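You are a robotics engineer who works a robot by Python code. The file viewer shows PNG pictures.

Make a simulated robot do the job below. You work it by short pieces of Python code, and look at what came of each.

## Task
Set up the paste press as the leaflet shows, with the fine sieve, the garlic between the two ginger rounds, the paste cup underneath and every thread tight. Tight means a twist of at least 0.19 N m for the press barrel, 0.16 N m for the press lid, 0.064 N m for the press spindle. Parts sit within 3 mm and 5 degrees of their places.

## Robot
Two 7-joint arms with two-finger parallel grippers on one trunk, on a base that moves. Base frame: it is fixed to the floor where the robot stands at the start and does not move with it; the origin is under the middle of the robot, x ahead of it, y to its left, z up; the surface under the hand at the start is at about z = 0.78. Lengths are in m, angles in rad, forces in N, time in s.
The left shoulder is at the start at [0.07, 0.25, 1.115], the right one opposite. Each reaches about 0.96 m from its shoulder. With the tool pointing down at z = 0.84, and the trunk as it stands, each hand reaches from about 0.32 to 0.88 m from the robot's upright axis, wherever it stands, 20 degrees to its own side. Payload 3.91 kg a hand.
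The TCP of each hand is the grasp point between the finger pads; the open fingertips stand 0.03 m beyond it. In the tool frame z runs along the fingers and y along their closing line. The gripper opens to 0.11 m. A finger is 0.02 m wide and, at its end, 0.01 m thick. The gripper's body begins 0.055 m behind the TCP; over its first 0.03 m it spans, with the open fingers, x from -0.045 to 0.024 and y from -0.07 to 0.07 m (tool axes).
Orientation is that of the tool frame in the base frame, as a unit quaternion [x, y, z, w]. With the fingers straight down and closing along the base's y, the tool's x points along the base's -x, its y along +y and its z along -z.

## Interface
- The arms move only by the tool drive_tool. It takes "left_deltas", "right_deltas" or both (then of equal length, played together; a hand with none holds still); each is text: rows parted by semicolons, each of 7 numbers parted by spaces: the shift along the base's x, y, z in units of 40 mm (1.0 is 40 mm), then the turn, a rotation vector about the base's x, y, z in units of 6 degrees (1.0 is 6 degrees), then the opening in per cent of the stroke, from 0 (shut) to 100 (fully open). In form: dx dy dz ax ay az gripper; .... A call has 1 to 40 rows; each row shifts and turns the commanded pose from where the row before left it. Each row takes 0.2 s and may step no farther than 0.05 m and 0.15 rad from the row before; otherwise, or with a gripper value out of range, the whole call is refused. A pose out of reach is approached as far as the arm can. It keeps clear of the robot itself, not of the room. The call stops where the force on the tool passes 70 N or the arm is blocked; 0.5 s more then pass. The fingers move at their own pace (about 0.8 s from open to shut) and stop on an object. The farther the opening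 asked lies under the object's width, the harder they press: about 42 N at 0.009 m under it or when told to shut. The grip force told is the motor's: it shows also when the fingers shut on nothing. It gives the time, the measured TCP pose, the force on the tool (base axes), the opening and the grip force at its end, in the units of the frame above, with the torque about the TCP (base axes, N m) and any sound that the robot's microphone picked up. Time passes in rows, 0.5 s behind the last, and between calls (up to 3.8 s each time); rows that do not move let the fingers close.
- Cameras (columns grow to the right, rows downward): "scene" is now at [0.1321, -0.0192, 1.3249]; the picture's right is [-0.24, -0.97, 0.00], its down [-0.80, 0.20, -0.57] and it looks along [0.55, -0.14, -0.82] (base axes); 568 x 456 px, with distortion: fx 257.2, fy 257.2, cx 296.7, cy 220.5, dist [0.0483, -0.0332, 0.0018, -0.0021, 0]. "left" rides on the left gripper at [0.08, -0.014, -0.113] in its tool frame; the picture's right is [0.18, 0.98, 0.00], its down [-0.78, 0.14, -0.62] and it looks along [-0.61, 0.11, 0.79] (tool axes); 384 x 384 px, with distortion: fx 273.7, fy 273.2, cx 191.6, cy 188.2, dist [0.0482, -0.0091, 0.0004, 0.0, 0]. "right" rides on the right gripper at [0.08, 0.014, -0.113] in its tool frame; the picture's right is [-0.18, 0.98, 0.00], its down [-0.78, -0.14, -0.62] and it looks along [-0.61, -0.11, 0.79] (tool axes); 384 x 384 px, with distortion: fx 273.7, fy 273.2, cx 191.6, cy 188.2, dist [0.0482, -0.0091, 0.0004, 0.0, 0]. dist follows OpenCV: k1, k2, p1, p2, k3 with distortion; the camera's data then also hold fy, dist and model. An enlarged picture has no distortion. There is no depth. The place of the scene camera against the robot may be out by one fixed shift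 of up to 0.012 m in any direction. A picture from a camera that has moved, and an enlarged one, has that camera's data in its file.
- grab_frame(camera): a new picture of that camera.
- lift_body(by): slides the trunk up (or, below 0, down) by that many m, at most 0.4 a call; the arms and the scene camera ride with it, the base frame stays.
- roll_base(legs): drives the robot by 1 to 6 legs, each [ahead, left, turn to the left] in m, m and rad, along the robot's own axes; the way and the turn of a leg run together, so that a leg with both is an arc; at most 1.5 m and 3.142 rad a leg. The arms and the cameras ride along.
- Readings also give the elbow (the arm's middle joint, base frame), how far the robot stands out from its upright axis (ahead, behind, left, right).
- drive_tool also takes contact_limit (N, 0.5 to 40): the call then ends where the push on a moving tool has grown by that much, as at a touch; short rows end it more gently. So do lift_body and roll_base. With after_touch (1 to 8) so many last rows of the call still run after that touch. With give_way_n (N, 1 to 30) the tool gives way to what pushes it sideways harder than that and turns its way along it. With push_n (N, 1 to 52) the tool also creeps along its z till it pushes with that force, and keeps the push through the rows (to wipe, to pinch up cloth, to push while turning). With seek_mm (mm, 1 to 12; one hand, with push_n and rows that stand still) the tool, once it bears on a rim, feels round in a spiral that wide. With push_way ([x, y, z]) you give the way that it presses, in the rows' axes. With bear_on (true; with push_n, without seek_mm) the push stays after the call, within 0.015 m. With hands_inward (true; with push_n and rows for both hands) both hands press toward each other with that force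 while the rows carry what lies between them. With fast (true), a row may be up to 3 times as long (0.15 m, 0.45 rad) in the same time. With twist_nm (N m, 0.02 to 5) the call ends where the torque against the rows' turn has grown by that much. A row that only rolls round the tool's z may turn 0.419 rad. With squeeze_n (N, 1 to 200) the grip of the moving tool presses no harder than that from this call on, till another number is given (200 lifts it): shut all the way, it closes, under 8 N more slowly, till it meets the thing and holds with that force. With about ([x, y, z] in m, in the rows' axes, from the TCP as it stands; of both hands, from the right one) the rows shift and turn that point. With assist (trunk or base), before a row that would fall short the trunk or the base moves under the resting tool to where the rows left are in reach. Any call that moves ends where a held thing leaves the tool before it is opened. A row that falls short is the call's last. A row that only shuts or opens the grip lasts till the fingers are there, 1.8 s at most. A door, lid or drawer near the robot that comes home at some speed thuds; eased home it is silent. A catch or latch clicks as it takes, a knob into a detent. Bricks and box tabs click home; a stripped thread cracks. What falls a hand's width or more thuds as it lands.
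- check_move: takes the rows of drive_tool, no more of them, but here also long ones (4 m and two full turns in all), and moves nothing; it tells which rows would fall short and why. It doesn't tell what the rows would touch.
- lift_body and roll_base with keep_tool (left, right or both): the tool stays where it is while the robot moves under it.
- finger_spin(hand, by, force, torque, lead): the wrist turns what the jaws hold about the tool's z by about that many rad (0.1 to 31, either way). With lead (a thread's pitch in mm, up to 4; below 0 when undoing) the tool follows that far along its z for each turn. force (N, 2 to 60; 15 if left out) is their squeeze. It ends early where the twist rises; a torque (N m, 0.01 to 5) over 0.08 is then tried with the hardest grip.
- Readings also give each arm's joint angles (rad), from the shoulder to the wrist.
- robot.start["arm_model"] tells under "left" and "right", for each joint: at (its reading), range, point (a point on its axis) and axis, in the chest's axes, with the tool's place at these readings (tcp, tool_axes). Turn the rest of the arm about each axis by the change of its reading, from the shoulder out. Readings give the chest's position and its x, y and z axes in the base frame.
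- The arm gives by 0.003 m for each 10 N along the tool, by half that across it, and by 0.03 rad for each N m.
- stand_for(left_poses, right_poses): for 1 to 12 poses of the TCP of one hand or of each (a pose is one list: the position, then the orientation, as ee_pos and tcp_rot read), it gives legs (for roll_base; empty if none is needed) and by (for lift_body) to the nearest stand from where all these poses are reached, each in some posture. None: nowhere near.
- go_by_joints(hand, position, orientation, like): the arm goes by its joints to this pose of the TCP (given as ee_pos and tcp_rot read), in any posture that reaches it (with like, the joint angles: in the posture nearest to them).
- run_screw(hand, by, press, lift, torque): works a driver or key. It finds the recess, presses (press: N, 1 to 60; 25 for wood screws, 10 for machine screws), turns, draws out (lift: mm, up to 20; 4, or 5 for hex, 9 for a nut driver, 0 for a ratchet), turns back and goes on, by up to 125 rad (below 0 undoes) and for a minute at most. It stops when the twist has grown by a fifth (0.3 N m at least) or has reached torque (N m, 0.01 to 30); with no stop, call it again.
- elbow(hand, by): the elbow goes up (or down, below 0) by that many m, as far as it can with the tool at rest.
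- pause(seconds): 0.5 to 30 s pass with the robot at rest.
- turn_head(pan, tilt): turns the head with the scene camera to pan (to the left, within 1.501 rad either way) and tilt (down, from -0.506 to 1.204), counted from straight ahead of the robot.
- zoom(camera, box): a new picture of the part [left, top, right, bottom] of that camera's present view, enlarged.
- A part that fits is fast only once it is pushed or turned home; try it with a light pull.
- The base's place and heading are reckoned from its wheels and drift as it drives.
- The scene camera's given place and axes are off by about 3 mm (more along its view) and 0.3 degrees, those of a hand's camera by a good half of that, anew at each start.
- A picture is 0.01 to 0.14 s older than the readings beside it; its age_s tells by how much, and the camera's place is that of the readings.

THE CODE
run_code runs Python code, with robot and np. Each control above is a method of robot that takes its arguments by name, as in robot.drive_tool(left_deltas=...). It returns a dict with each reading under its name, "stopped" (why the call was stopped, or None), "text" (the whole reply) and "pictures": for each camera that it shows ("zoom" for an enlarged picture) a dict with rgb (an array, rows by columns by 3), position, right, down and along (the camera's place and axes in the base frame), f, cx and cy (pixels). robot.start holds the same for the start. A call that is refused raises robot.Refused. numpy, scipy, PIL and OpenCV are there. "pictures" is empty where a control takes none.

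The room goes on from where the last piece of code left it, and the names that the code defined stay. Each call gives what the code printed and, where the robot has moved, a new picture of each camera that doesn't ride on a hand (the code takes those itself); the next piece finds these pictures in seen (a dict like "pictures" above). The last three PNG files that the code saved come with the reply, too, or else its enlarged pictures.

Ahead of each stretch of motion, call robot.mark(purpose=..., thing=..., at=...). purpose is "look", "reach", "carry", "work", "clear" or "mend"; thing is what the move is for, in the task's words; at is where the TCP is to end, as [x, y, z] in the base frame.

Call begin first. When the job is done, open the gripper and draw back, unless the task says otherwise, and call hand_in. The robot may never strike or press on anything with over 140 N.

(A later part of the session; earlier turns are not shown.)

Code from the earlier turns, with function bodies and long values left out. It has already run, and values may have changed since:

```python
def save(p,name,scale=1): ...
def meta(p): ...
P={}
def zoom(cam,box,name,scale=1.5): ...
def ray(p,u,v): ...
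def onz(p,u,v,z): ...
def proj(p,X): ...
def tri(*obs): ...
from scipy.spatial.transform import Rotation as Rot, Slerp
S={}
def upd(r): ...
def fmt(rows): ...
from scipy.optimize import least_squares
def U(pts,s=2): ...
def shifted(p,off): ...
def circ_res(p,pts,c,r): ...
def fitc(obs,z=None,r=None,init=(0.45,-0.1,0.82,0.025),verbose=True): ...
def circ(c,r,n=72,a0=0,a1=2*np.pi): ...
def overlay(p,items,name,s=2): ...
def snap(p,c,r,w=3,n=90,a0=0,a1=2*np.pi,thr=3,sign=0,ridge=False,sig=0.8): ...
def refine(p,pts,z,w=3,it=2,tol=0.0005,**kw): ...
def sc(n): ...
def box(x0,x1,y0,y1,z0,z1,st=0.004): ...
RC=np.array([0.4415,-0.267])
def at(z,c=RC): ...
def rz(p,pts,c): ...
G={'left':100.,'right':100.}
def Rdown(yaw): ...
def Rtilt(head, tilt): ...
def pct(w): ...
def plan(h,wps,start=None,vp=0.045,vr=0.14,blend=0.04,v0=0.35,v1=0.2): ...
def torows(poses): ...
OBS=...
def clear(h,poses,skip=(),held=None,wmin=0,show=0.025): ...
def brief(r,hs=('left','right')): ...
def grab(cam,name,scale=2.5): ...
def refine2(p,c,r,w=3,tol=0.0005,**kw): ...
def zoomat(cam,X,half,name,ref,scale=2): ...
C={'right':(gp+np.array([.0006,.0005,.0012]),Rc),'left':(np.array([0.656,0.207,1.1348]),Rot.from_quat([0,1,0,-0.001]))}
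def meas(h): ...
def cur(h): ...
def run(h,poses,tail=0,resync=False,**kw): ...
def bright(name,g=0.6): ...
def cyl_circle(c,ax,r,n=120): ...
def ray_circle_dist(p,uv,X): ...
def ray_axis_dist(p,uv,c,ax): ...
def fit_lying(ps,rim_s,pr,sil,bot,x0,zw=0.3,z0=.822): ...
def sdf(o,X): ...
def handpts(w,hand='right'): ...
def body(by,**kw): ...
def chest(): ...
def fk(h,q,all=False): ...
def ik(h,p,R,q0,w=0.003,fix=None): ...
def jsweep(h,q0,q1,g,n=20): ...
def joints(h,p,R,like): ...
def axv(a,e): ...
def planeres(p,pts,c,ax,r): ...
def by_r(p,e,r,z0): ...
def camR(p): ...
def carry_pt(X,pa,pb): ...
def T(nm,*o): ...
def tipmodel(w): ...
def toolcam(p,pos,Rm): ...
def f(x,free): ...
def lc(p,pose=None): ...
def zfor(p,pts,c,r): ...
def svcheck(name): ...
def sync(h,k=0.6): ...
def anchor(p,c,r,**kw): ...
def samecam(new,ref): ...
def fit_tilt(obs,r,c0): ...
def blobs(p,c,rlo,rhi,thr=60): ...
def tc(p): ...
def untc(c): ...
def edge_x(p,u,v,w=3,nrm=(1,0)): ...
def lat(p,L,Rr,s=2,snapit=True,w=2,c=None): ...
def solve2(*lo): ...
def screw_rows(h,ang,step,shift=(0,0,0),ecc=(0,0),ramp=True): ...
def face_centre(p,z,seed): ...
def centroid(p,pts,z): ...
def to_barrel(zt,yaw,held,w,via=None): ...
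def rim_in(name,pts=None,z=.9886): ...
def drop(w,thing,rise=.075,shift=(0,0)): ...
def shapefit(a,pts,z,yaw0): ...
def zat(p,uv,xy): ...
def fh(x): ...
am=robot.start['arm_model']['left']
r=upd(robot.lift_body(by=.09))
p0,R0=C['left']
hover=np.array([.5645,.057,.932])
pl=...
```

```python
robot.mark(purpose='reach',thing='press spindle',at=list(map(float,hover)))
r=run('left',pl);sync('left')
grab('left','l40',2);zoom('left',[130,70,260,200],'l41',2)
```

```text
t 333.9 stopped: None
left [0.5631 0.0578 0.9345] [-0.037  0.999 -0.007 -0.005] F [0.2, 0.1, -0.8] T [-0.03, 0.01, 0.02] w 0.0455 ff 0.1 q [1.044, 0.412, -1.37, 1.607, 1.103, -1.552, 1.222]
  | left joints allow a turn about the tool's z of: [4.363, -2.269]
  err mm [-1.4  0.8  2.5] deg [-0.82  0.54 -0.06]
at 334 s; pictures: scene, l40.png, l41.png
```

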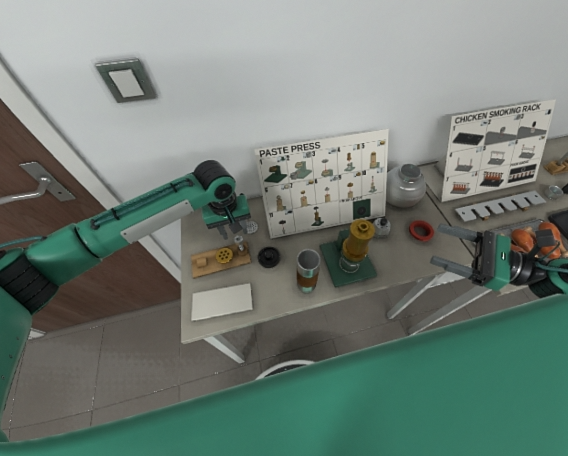

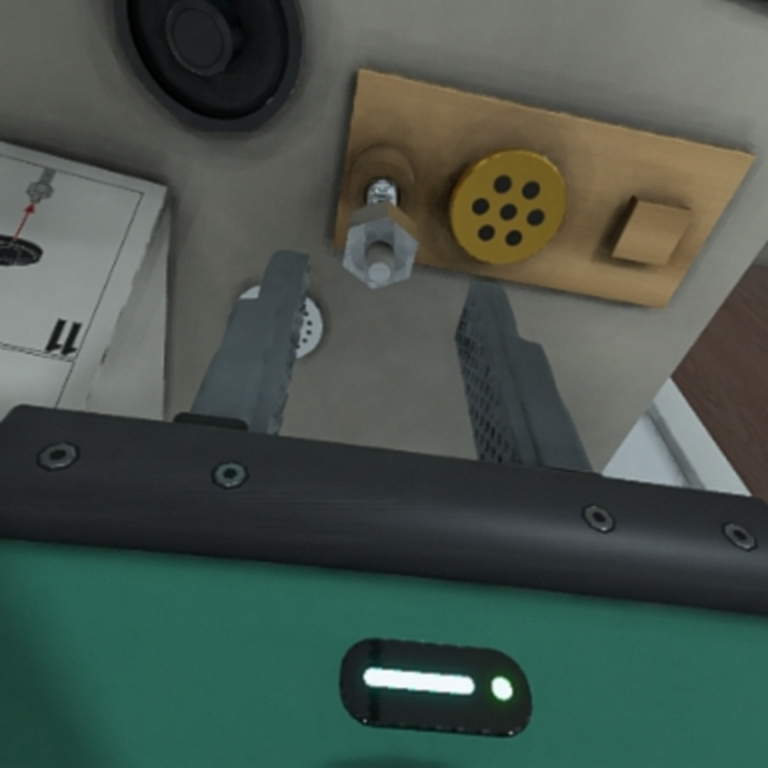

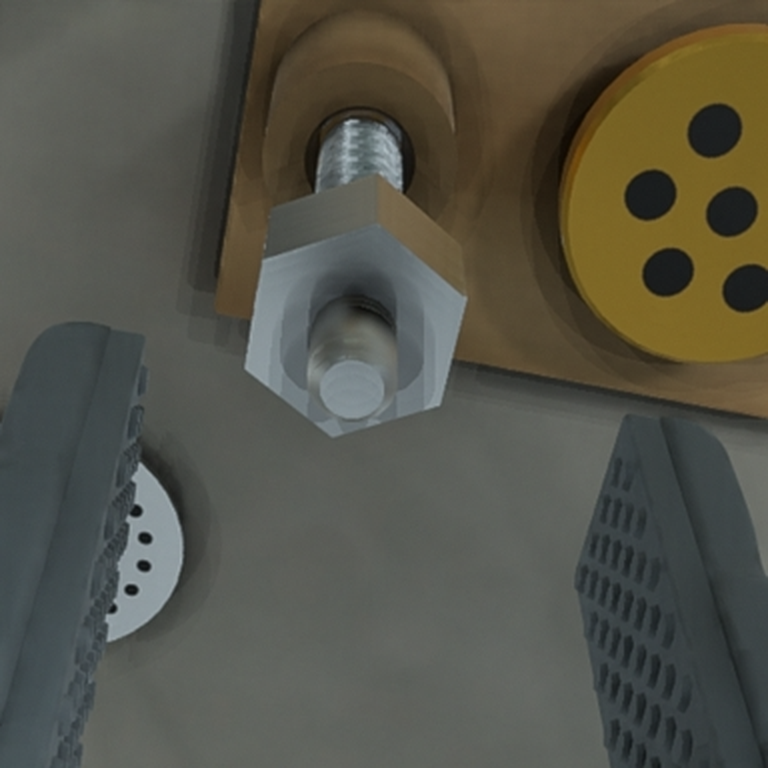

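```python
hexpx=[(377,224),(467,297),(440,405),(334,437),(245,367),(262,259)]
for nm,pose in(('nominal',C['left']),('measured',meas('left'))):
    a=lc(P['l41'],pose)
    def fh(x,z): 
        return np.concatenate([proj(a,np.array([[x[0]+x[2]*np.cos(x[3]-k*np.pi/3),x[1]+x[2]*np.sin(x[3]-k*np.pi/3),z]]))[0]-U(hexpx)[k] for k in range(6)])
    for z in(.870,.872):
        s=least_squares(fh,[.565,.058,.013,np.radians(184)],args=(z,));print(nm,z,np.round(s.x[:3],4),round(np.degrees(s.x[3])%60,1),round(np.std(s.fun),2))
    print(' pin',np.round(onz(a,*U([(352,389)])[0],.886),4),'socket',np.round(onz(a,*U([(360,158)])[0],.8135),4))
print(C['left'][0])
```

```text
nominal 0.87 [0.5662 0.0564 0.0138] 3.4 0.55
nominal 0.872 [0.5653 0.0561 0.0137] 3.4 0.55
 pin [0.5652 0.0559 0.886 ] socket [0.5653 0.0569 0.8135]
measured 0.87 [0.5655 0.0559 0.0139] 3.5 0.5
measured 0.872 [0.5646 0.0557 0.0137] 3.5 0.5
 pin [0.5647 0.0556 0.886 ] socket [0.564  0.0556 0.8135]
[0.56366 0.05748 0.9335 ]
at 334 s; pictures: none, as the robot has not moved
```

```python
g=np.array([.5653,.056,.881])
robot.mark(purpose='reach',thing='press spindle',at=list(map(float,g)))
pl=plan('left',[(g+[0,0,.025],Rdown(3.5),pct(.04),.01),(g,None,pct(.035))],vp=.02)
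r=run('left',pl,tail=1);sync('left',.5)
zoom('left',[130,100,260,230],'l42',2)
```

```text
t 335.8 stopped: None
left [0.5652 0.056  0.8807] [-0.031  0.999 -0.005 -0.006] F [0.3, 0.3, 0.7] T [-0.02, 0.04, 0.03] w 0.035 ff 0.0 q [0.984, 0.382, -1.4, 1.515, 1.047, -1.477, 1.171]
  | left joints allow a turn about the tool's z of: [4.189, -2.443]
  err mm [-0.1  0.  -0.3] deg [-0.59  0.67  0.05]
at 336 s; pictures: scene, l42.png
```

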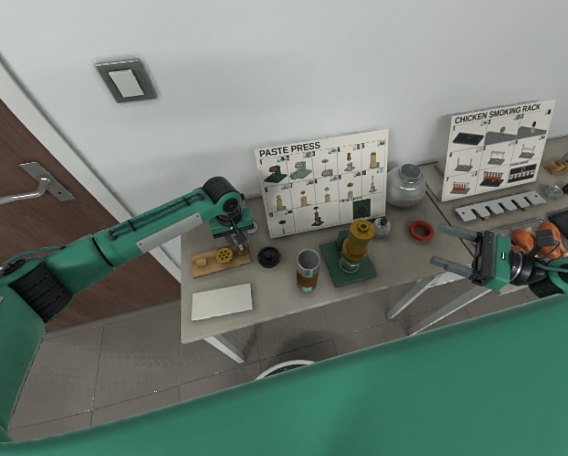

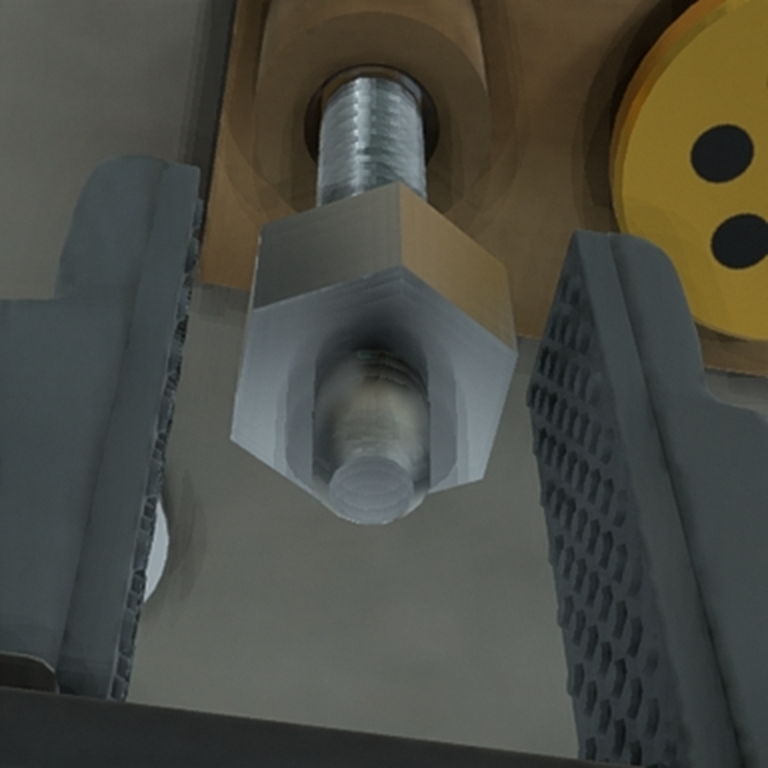

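```python
def hexfit(name,px,R=.01386,a0=0.):
    a=tc(P[name])
    def fh(x): return np.concatenate([proj(a,np.array([[x[0]+R*np.cos(x[3]-k*np.pi/3),x[1]+R*np.sin(x[3]-k*np.pi/3),x[2]]]))[0]-U([q])[0] for k,q in px.items()])
    s=least_squares(fh,[0,0,-.01,a0],x_scale=[.001,.001,.001,.02]);print('hex top in tool',np.round(untc(s.x[:3]),4),'ang',round(np.degrees(s.x[3]),1),'rms px',round(np.std(s.fun),2));return untc(s.x[:3])
ht=hexfit('l42',{0:(401,265),1:(517,352),2:(484,479),4:(230,437),5:(251,311)})
hb=hexfit('l42',{0:(398,182),1:(507,265),5:(261,228)})
a=tc(P['l42'])
print('socket',untc(fitc([(a,U([(304,122),(318,85),(370,64),(422,85),(439,125),(430,160),(316,158)]))],z=-(.8807-.8135))[0]))
print('pin',untc(onz(a,*U([(370,490)])[0],-(ht[2]-.015))))
```

```text
hex top in tool [-0.0002 -0.0001  0.0098] ang -0.3 rms px 0.61
hex top in tool [-0.0004  0.0002  0.0259] ang 0.7 rms px 0.09
c [ 0.     -0.0003 -0.0672] r 0.008 rms mm 0.14
socket [1.02624665e-05 3.42192936e-04 6.72000000e-02]
pin [ 0.00047027 -0.00038873 -0.00515398]
at 336 s; pictures: none, as the robot has not moved
```

```python
p0,R0=C['left']
r=run('left',[(p0,R0,G['left']),(p0,R0,0.)],squeeze_n=22)
top=p0+[0,0,.045]
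robot.mark(purpose='carry',thing='press spindle',at=list(map(float,top)))
pl=plan('left',[(top,None,None)],vp=.014,v1=.5)
r=run('left',pl);sync('left',.5)
zoom('left',[130,80,260,210],'l43',2);zoom('right',[120,60,190,140],'r36',2)
```

```text
t 336.6 stopped: None
left [0.5647 0.0557 0.881 ] [-0.03   1.    -0.005 -0.005] F [-0.6, -1.1, 1.0] T [-0.06, 0.06, 0.0] w 0.0264 ff 19.2 q [0.983, 0.384, -1.4, 1.52, 1.042, -1.475, 1.175]
  | left joints allow a turn about the tool's z of: [4.189, -2.443]
  err mm [-0.6 -0.3  0.1] deg [-0.59  0.55 -0.06]
t 338.1 stopped: None
left [0.5654 0.0571 0.9262] [-0.03   1.    -0.005 -0.004] F [0.3, -1.1, -0.6] T [0.01, -0.01, 0.04] w 0.0262 ff 18.8 q [1.038, 0.401, -1.381, 1.588, 1.093, -1.541, 1.206]
  | left joints allow a turn about the tool's z of: [4.189, -2.269]
  err mm [0.1 1.1 0.3] deg [-0.59  0.44 -0.06]
at 338 s; pictures: scene, l43.png, r36.png
```

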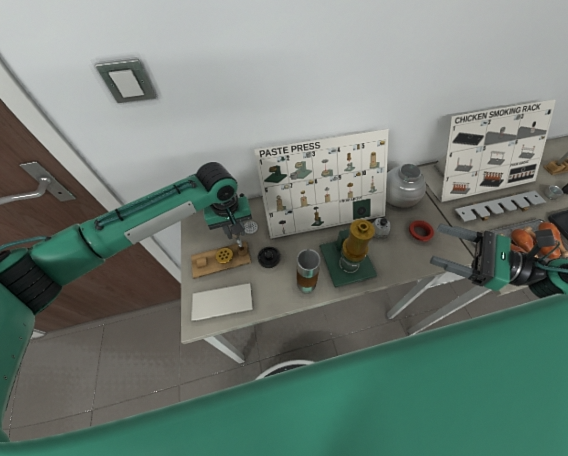

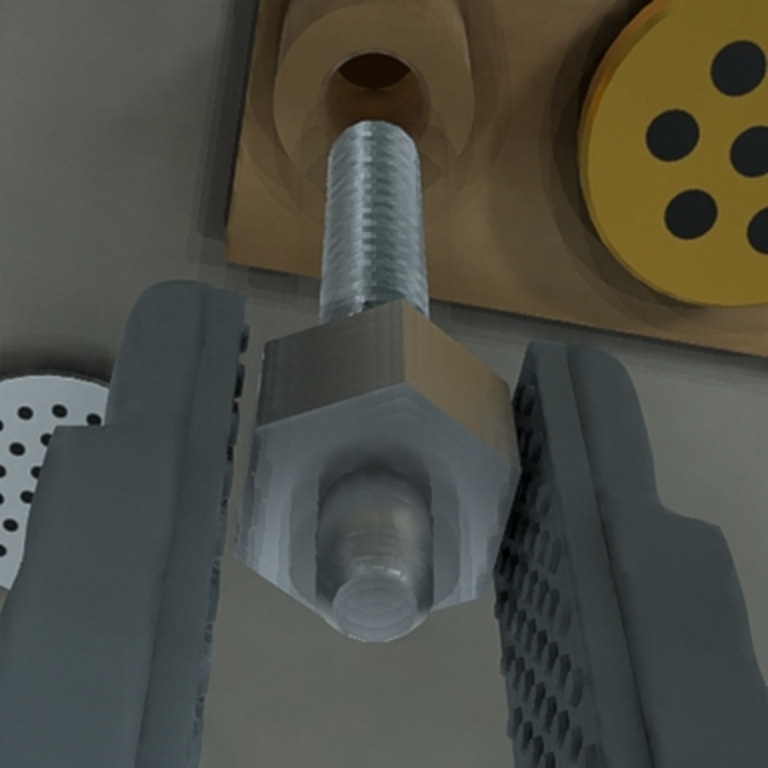

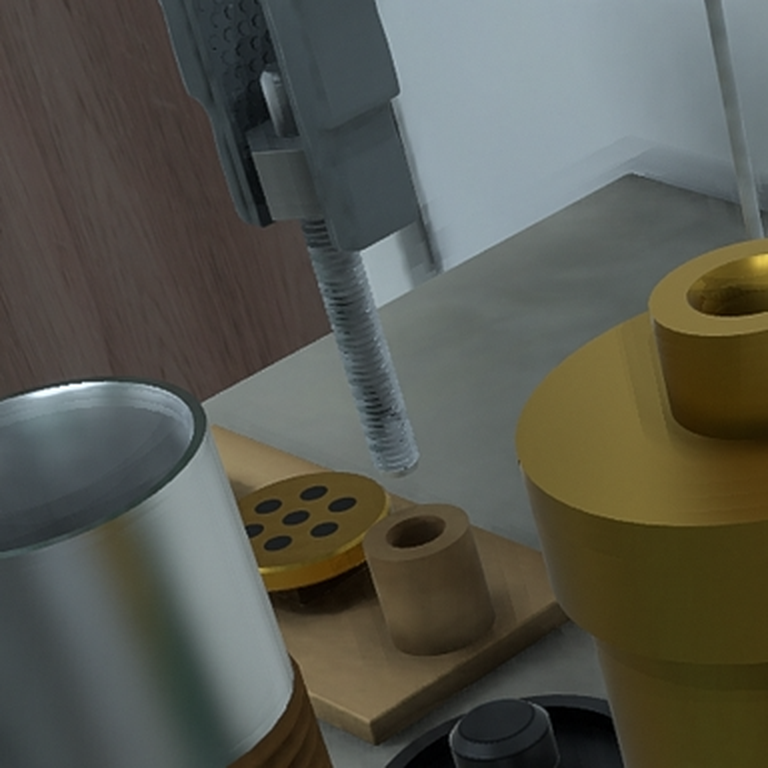

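```python
a=P['r36']
tipz=zat(a,U([(399,468)])[0],(.5654,.0571));sk=zat(a,U([(416,532)])[0],(.5654,.0565));print(tipz,sk)
ht=hexfit('l43',{0:(405,383),1:(521,470),2:(489,597),4:(236,556),5:(257,430)})
t=tc(P['l43'])
# rod edges: lateral place at two depths
for L,R_,zz in(((320,300),(428,300),None),((327,165),(420,165),None)):
    m=(np.array(L)+np.array(R_))/2
    for x0 in (0,):
        o,d=ray(t,*U([m])[0]);s=(x0-o[0])/d[0];X=o+s*d
        o,d1=ray(t,*edge_x(t,*U([L])[0],w=2));o,d2=ray(t,*edge_x(t,*U([R_])[0],w=2))
        az=lambda d:np.arctan2(-d[1],-d[0]);D=np.hypot(o[0],o[1]);am=(az(d1)+az(d2))/2
        print(untc(X),'r',D*np.sin(abs(az(d1)-az(d2))/2),'off',1000*D*(am-np.arctan2(o[1],o[0])))
zoom('right',[160,70,230,140],'r37',2)
sp=robot.grab_frame(camera='scene')['pictures']['scene'];zoomat('scene',[.4415,-.267,1.0],24,'s25',sp)
```

```text
[0.56523894 0.057186   0.83062534] [0.56463348 0.05690869 0.81292806]
hex top in tool [-0.0006  0.0005  0.0105] ang 0.0 rms px 0.66
[0.         0.00051986 0.05290946] r 0.0060452893711137965 off 0.47596666126948056
[0.         0.00076842 0.09212808] r 0.005936610836860499 off 0.6840285031961567
at 338 s; pictures: r37.png, s25.png
```

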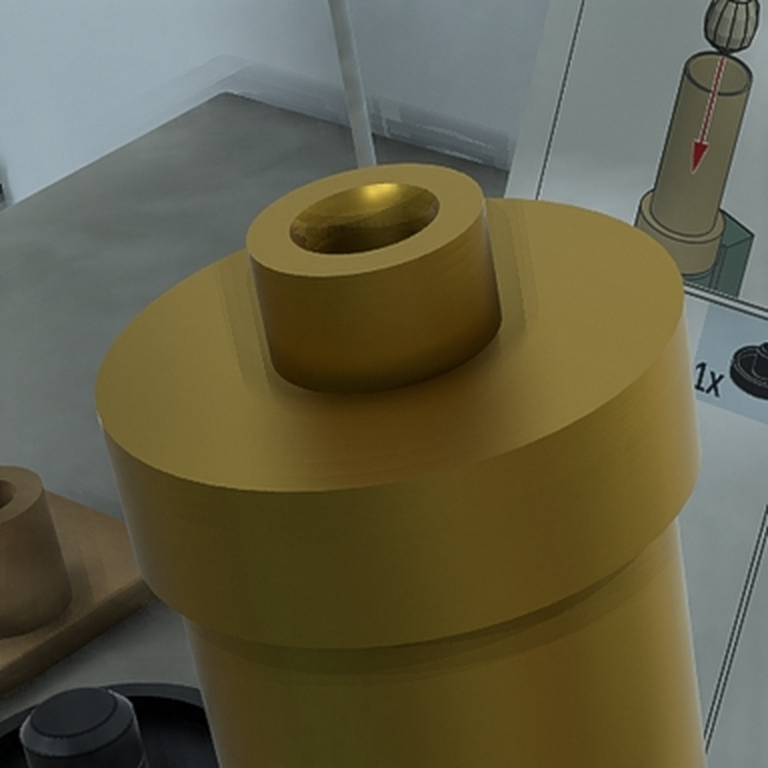

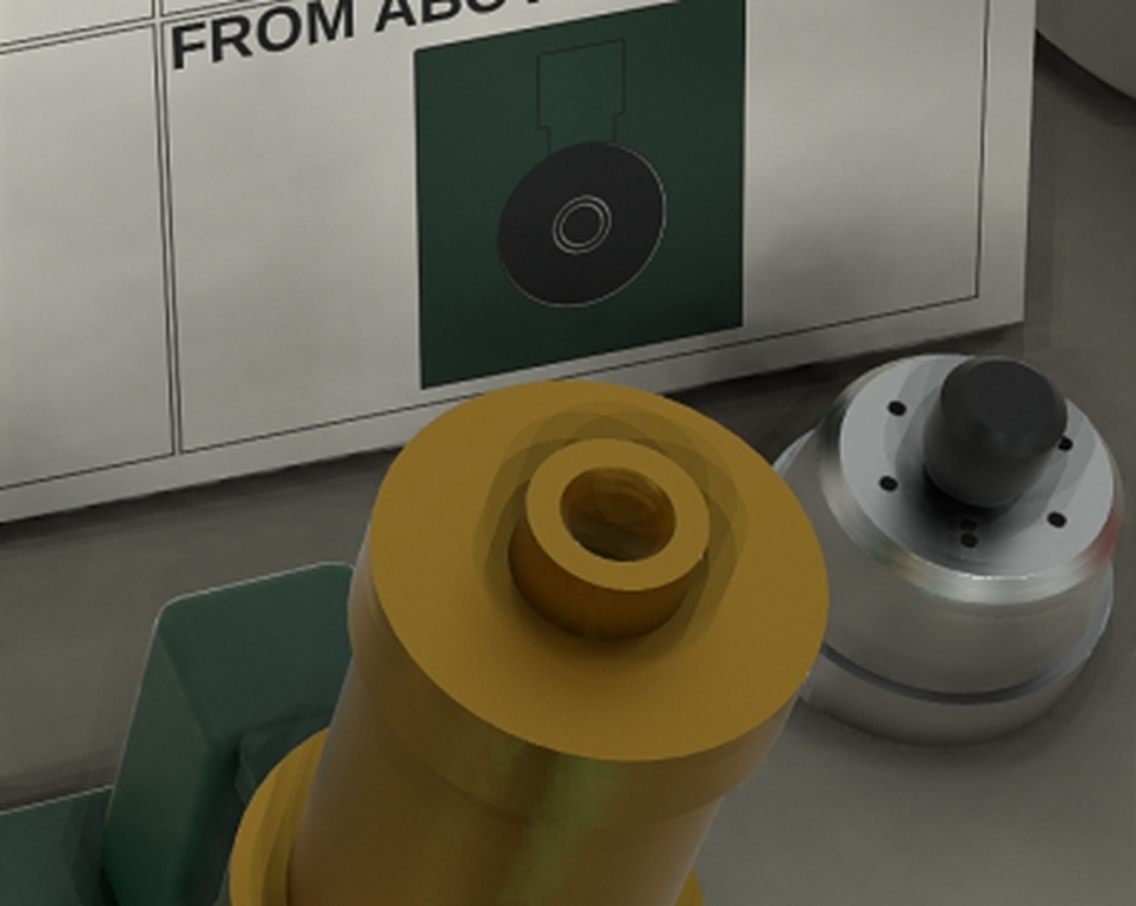

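```python
OBS['spindle']=('c',.565,.057,.014,.78,.814)
p0,R0=C['left'];held=np.concatenate([circ((0,0,z),.006,12) for z in(.04,.06,.08,.096)])
tp=np.array([.4417,-.2668,1.110])
Rt=Rot.from_rotvec(np.radians([.3,-.3,0]))*Rdown(15)
pl=plan('left',[(p0+[-.012,-.015,.13],None,None,.09),(np.array([.48,-.14,1.15]),Rdown(12),None,.07),(tp+[.001,.003,.035],Rdown(15),None,.025),(tp,Rdown(15),None)],vp=.042,v0=.45,v1=.1)
clear('left',pl,held=held,wmin=.026,show=.05);print(robot.check_move(left_deltas=fmt(torows(pl)))['text'])
for q in pl:print(np.round(q[0],4),end=' ')
```

```text
rows 14 clear: {'spindle': (np.float64(24.6), 0, 'held'), 'coarse': (np.float64(45.5), 0, 'held'), 'barrel': (np.float64(21.0), 13, 'held'), 'boss': (np.float64(7.0), 13, 'held')}
every row is in reach
[0.5653 0.0566 0.926 ] [0.5629 0.0536 0.9519] [0.5593 0.0491 0.9908] [0.5532 0.0377 1.0291] [0.5429 0.0146 1.0607] [ 0.5302 -0.0157  1.0846] [ 0.5166 -0.0493  1.1031] [ 0.5029 -0.0833  1.1206] [ 0.4893 -0.1186  1.1355] [ 0.4761 -0.1559  1.1447] [ 0.4636 -0.1945  1.1477] [ 0.4521 -0.2327  1.1463] [ 0.4436 -0.2608  1.1386] [ 0.442  -0.266   1.1195] [ 0.4417 -0.2668  1.11  ]
at 338 s; pictures: scene
```

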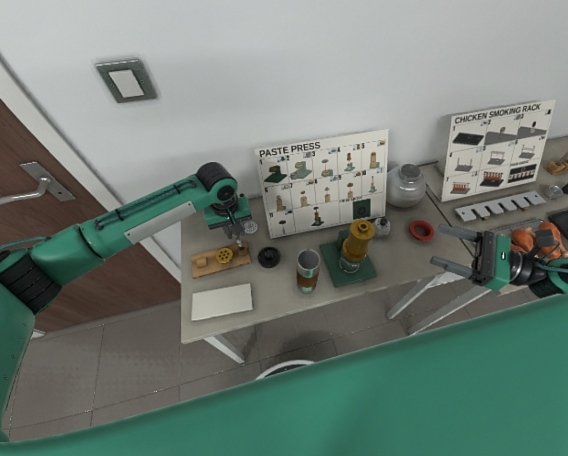

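```python
robot.mark(purpose='carry',thing='press spindle',at=list(map(float,tp)))
r=run('left',pl);sync('left')
zoom('left',[130,60,260,190],'l44',2);zoom('right',[130,0,250,120],'r38',2)
sp=robot.grab_frame(camera='scene')['pictures']['scene'];zoomat('scene',[.4415,-.267,1.035],30,'s26',sp)
```

```text
t 341.3 stopped: None
left [ 0.4424 -0.268   1.1095] [-0.128  0.992 -0.006 -0.006] F [-0.3, -0.2, -1.2] T [0.02, 0.0, -0.02] w 0.0262 ff 18.8 q [1.401, -0.318, -1.459, 1.323, 1.381, -1.672, 1.876]
  | left joints allow a turn about the tool's z of: [4.887, -1.047]
  err mm [ 0.7 -1.2 -0.5] deg [-0.77  0.59 -0.3 ]
at 341 s; pictures: scene, l44.png, r38.png, s26.png
```

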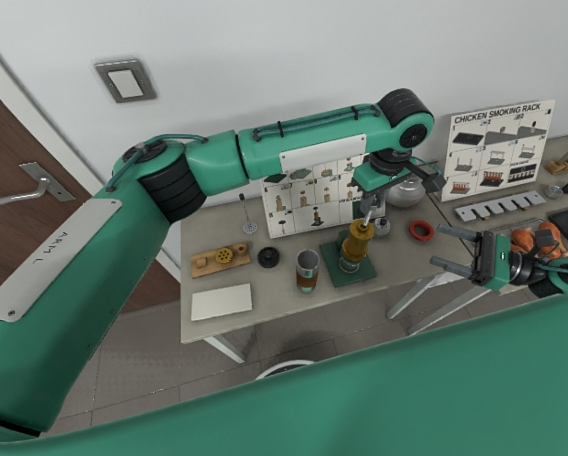

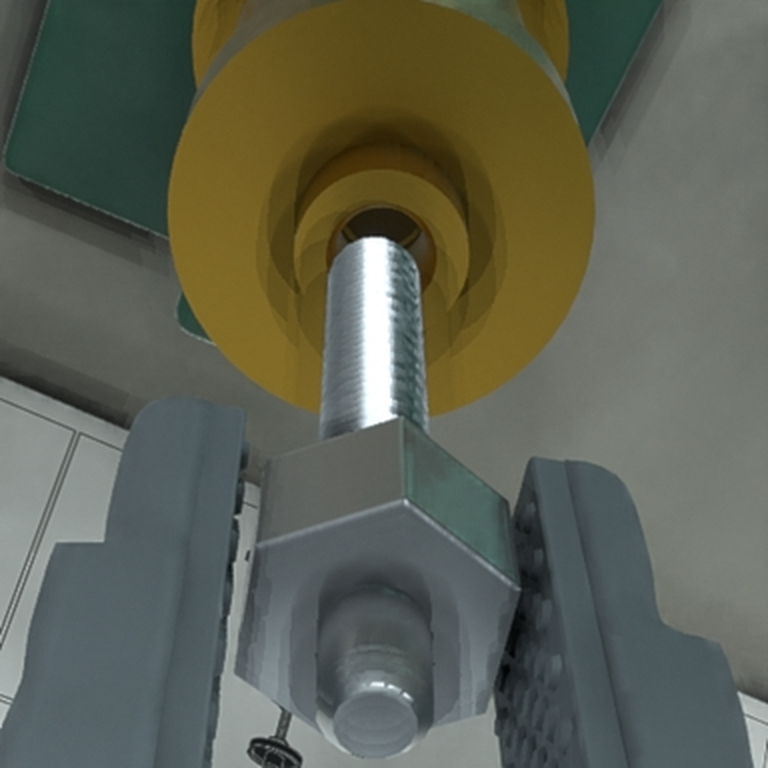

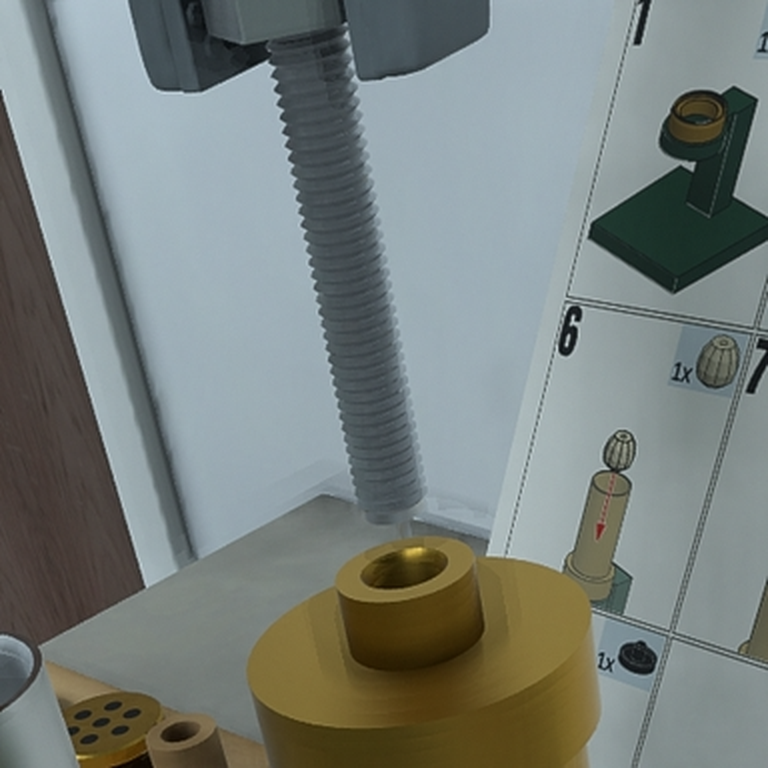

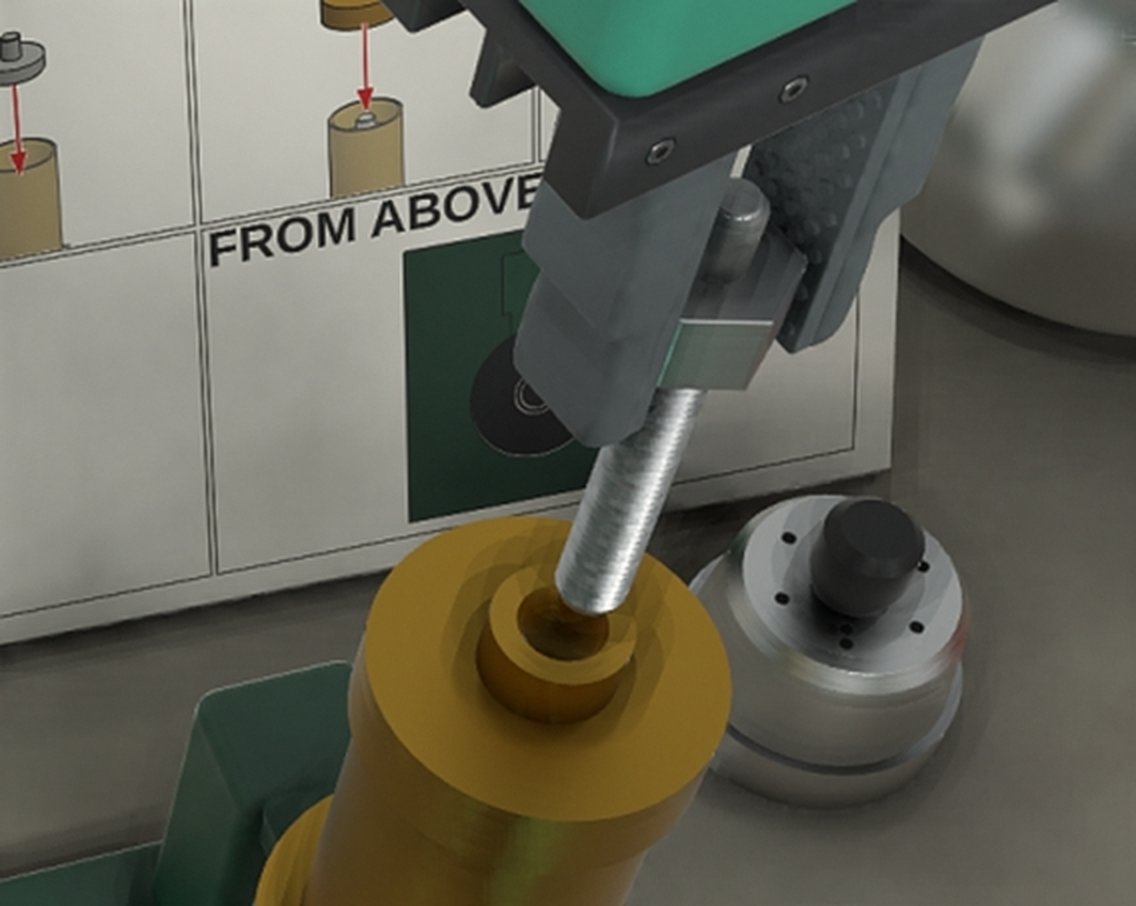

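```python
a=P['r38']
print('right');B=lat(a,[(339,605),(346,635)],[(479,580),(483,612)]);Bl=lat(a,[(255,705),(262,745)],[(598,660),(600,700)])
T=lat(a,[(356,492),(349,462)],[(423,482),(418,450)],snapit=False);Tt=lat(a,[(275,85),(281,115)],[(353,72),(359,100)],snapit=False)
s_=sc('s26');print('scene')
cb,_=fitc([(s_,U([(490,612),(505,578),(540,565),(637,635),(618,670),(565,684),(510,660)]))],z=1.0066)
ch,_=fitc([(s_,U([(519,618),(530,594),(610,634),(595,655),(565,660),(530,645)]))],z=1.0066)
T2=lat(s_,[(562,560),(572,532)],[(633,577),(643,550)],w=2);T2t=lat(s_,[(600,455),(595,470)],[(693,418),(686,438)],w=2)
print('boss lateral',1000*(cb[:2]-RC[:2])@T2[0],1000*(ch[:2]-RC[:2])@T2[0])
al=lc(P['l44'],meas('left'));print('left')
cb3,_=fitc([(al,U([(295,255),(312,200),(380,169),(445,195),(469,255),(450,310),(310,305)]))],r=.012,init=(0,0,1.0066,.012))
T3=lat(al,[(327,280),(326,300)],[(421,280),(422,300)],w=2);print('boss lateral',1000*(cb3[:2]-RC[:2])@T3[0])
print('tip z',zat(a,U([(392,517)])[0],RC[:2]),'boss z',zat(a,U([(406,568)])[0],RC[:2]))
```

```text
right
  az 53 off -0.45 r 11.99
  az 53 off -0.59 r 30.59
  az 53 off -0.45 r 5.62
  az 53 off -0.36 r 5.64
scene
c [ 0.4406 -0.2657  1.0066] r 0.0121 rms mm 0.12
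c [ 0.4406 -0.266   1.0066] r 0.0075 rms mm 0.08
  az -39 off -1.49 r 5.94
  az -39 off -1.20 r 5.72
boss lateral 0.3875059723602135 0.1669377880251571
left
c [ 0.4417 -0.2671  1.0059] r 0.012 rms mm 0.1
  az 26 off -1.28 r 6.04
boss lateral -0.1312410267766271
tip z [ 0.4415034  -0.26700253  1.0146757 ] boss z [ 0.44212737 -0.26747054  1.00560398]
at 341 s; pictures: none, as the robot has not moved
```

```python
p0,R0=C['left'];t=p0+[.0002,.0006,0];R1=Rot.from_rotvec(np.radians([.6,-.45,0]))*R0
robot.mark(purpose='carry',thing='press spindle',at=[float(t[0]),float(t[1]),1.096])
pl=[(p0,R0,0.)]+[(np.array([t[0],t[1],z]),R1,0.) for z in [1.1075,1.105,1.103,1.1012,1.0997,1.0982,1.0967,1.0952,1.0937,1.0922,1.0907,1.0892,1.0877,1.086]]
r=run('left',pl,contact_limit=3)
C['left']=(meas('left')[0],Rdown(15))
zoom('left',[130,60,260,190],'l45',2);zoom('right',[130,0,250,120],'r39',2)
```

```text
t 344.0 stopped: stopped in row 11 (left hand): the force on the tool changed by as much as was asked; the commanded pose now lies on the row's line, as far along as the tool got
left [ 0.4419 -0.2653  1.0956] [-0.131  0.991 -0.002  0.002] F [2.4, 0.0, 0.7] T [-0.04, 0.01, -0.01] w 0.0262 ff 18.5 q [1.388, -0.314, -1.494, 1.323, 1.361, -1.649, 1.883]
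  | left joints allow a turn about the tool's z of: [4.887, -1.047]
  | stopped in row 11 (left hand): the force on the tool changed by as much as was asked; the commanded pose now lies on the row's line, as far along as the tool got
  err mm [-0.4  1.6  9.6] deg [-0.8   0.19  0.06]
at 344 s; pictures: scene, l45.png, r39.png
```

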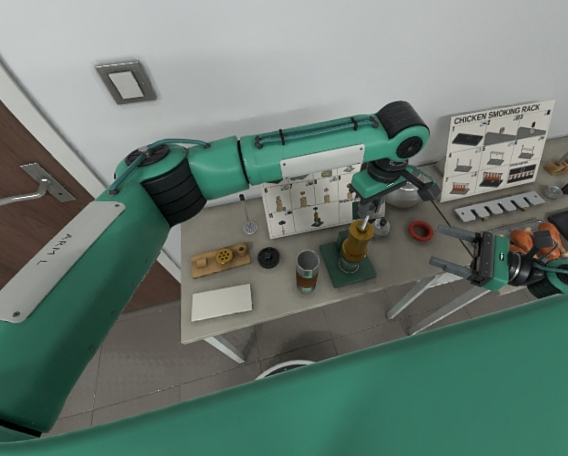

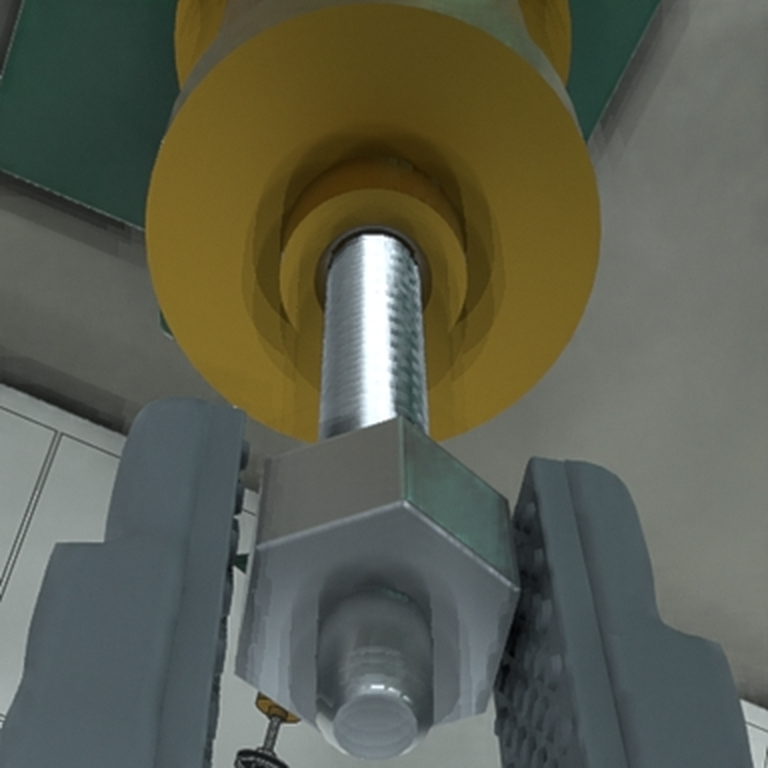

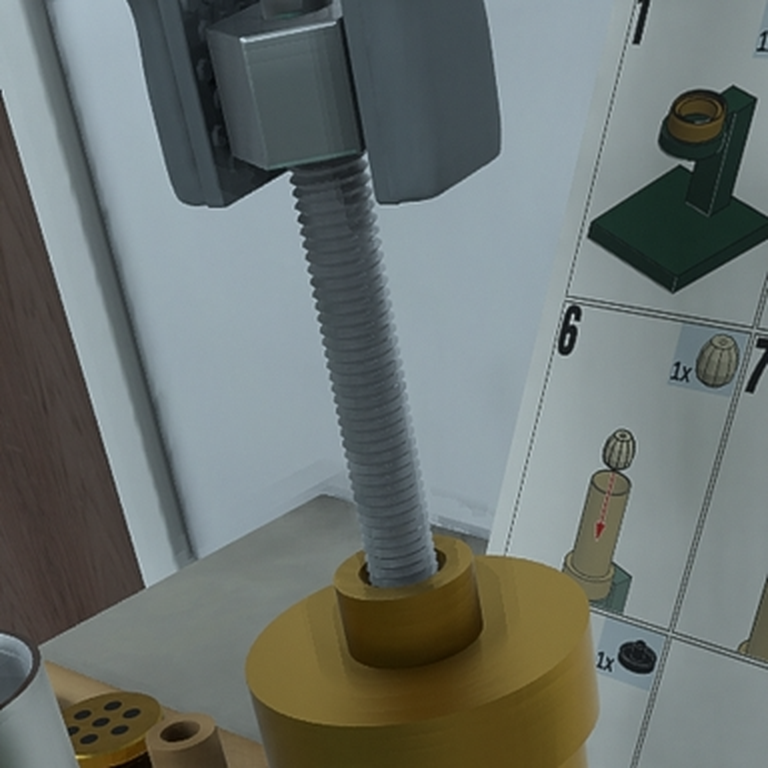

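```python
p0,R0=C['left']
robot.mark(purpose='work',thing='press spindle',at=[float(p0[0]),float(p0[1]),1.094])
pl=screw_rows('left',np.pi,.2,shift=(.0003,-.0004,0),ecc=(-.0005,.0005))
r=run('left',pl,resync=True,push_n=3,twist_nm=.08)
zoom('right',[130,0,250,120],'r40',2)
sp=robot.grab_frame(camera='scene')['pictures']['scene'];zoomat('scene',[.4415,-.267,1.035],30,'s27',sp)
```

```text
t 347.9 stopped: None
left [ 0.4401 -0.2668  1.0937] [ 0.992  0.127 -0.004 -0.002] F [-3.9, -1.4, 0.0] T [-0.2, 0.0, 0.01] w 0.0262 ff 18.9 q [1.442, -0.318, -1.553, 1.311, 1.443, -1.595, -1.264]
  | left joints allow a turn about the tool's z of: [1.745, -4.363]
  err mm [-2.8 -2.3 -1.9] deg [ 0.17  0.48 -0.41]
at 348 s; pictures: scene, r40.png, s27.png
```

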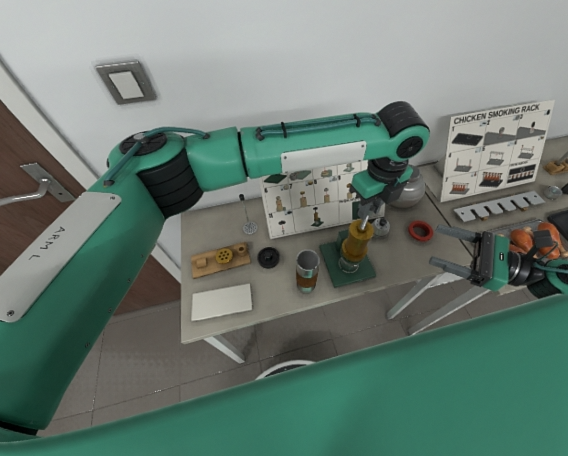

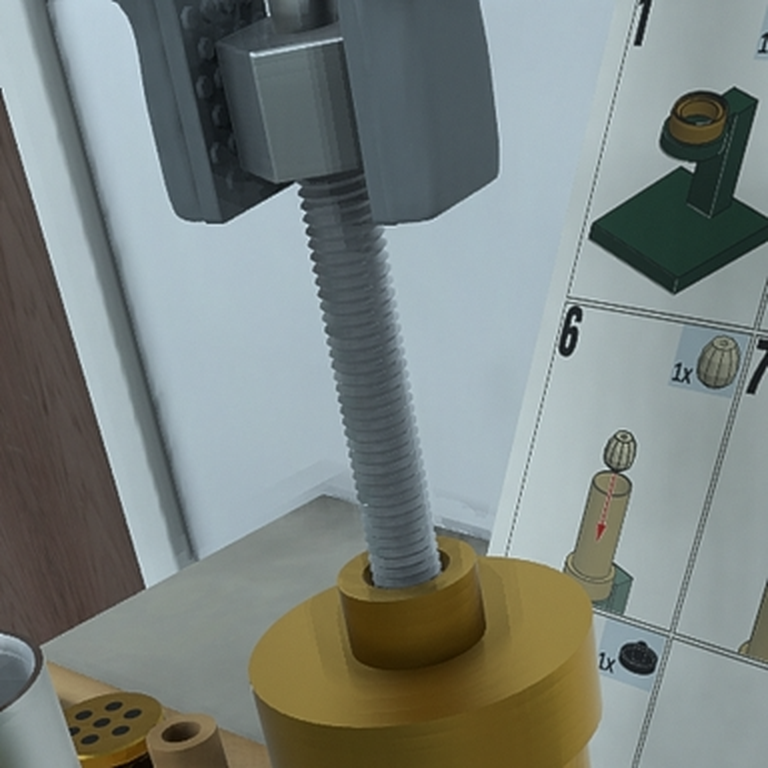

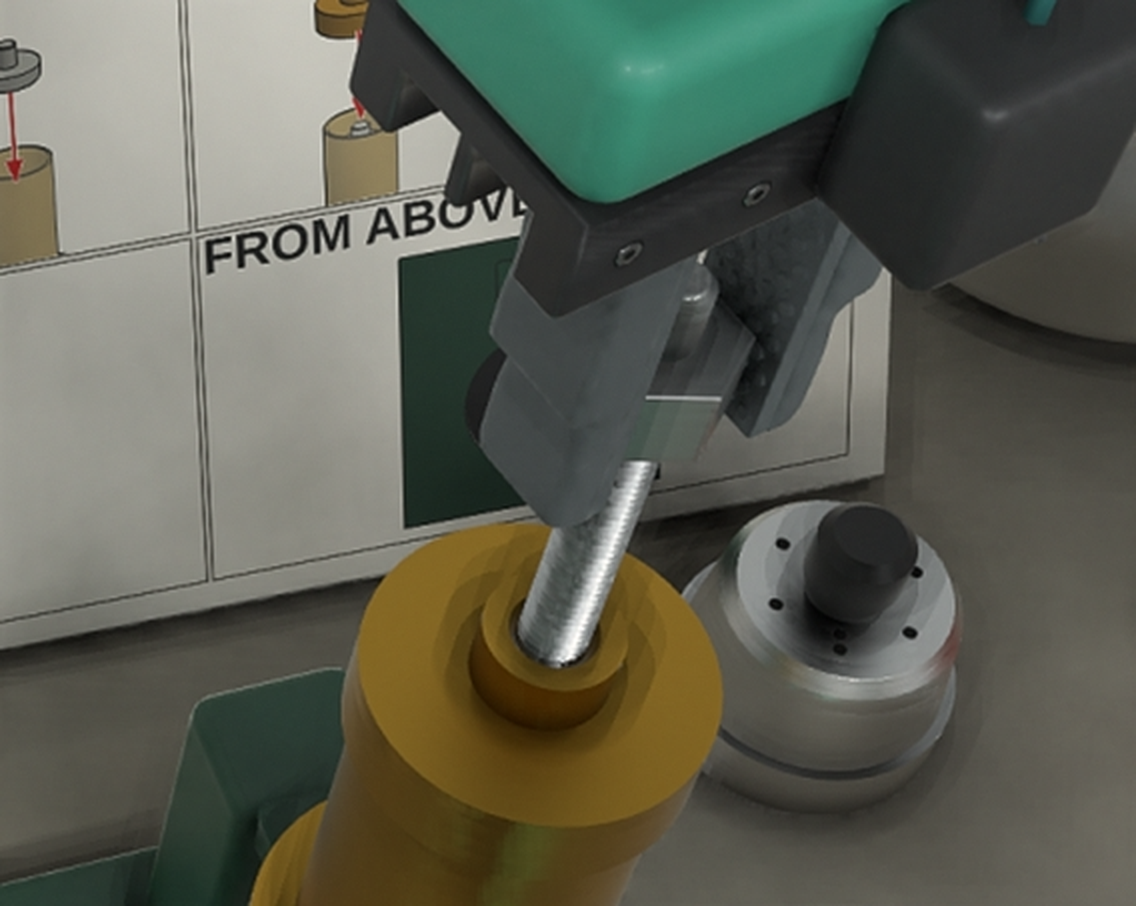

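```python
C['left']=(meas('left')[0],Rdown(15-180))
pl=screw_rows('left',1.4,.2,shift=(-.0011,-.0005,0))
r=run('left',pl,resync=True,push_n=3,twist_nm=.08)
zoom('right',[130,0,250,120],'r41',2)
```

```text
t 349.9 stopped: None
left [ 0.4403 -0.2652  1.0932] [ 0.842 -0.54  -0.002 -0.003] F [-3.5, 1.8, -0.7] T [-0.05, 0.01, 0.03] w 0.0262 ff 18.6 q [1.457, -0.318, -1.571, 1.312, 1.457, -1.581, -2.653]
  | left joints allow a turn about the tool's z of: [0.349, -5.76]
  err mm [ 1.3  2.1 -0.5] deg [ 0.41  0.01 -0.13]
at 350 s; pictures: scene, r41.png
```

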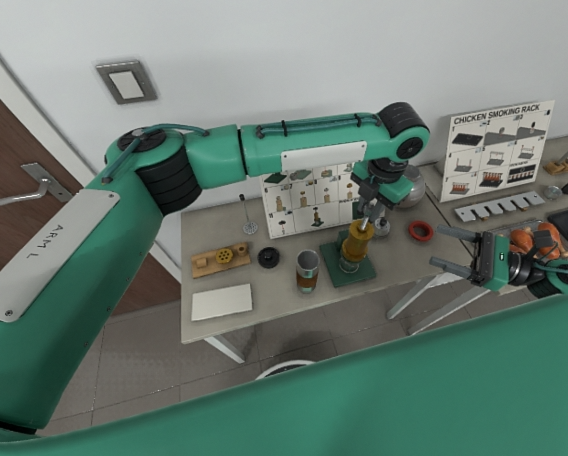

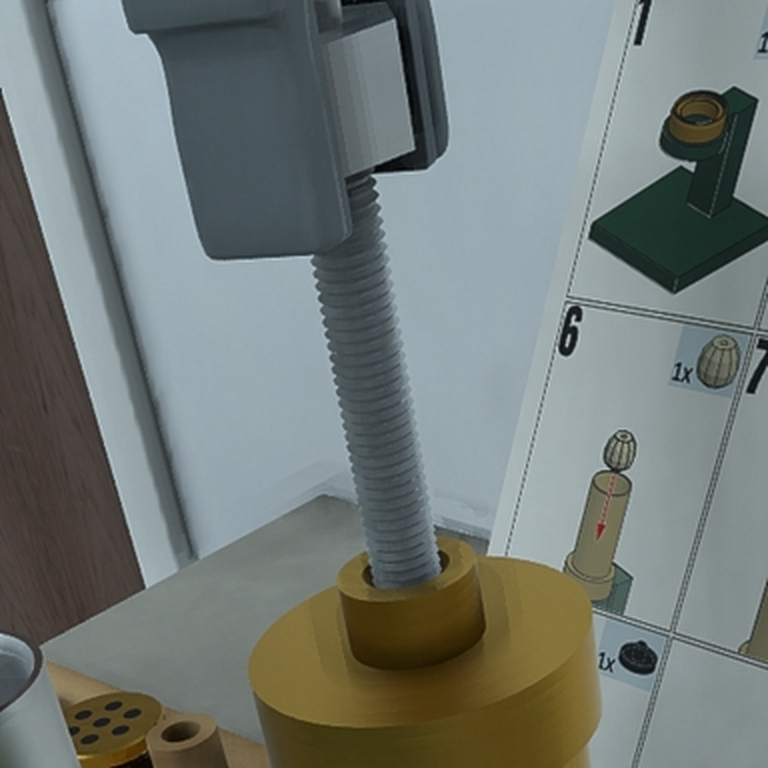

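```python
robot.mark(purpose='work',thing='press spindle',at=[.4405,-.266,1.082])
r=upd(robot.finger_spin(hand='left',by=30,force=15,torque=.10,lead=3));brief(r,('left',))
C['left']=meas('left');G['left']=pct(S['left_gripper_width'])
zoom('right',[130,0,250,120],'r42',2);grab('right','r43',2);grab('left','l46',2)
```

```text
t 411.9 stopped: None
left [ 0.4423 -0.2685  1.086 ] [ 0.838 -0.546  0.002  0.003] F [0.8, 0.4, -0.4] T [-0.04, -0.01, 0.02] w 0.0413 ff 0.0 q [1.328, -0.321, -1.463, 1.316, 1.297, -1.679, -2.691]
  | fingers rolled: 15.708
  | strokes: 6
at 412 s; pictures: scene, r42.png, r43.png, l46.png
```

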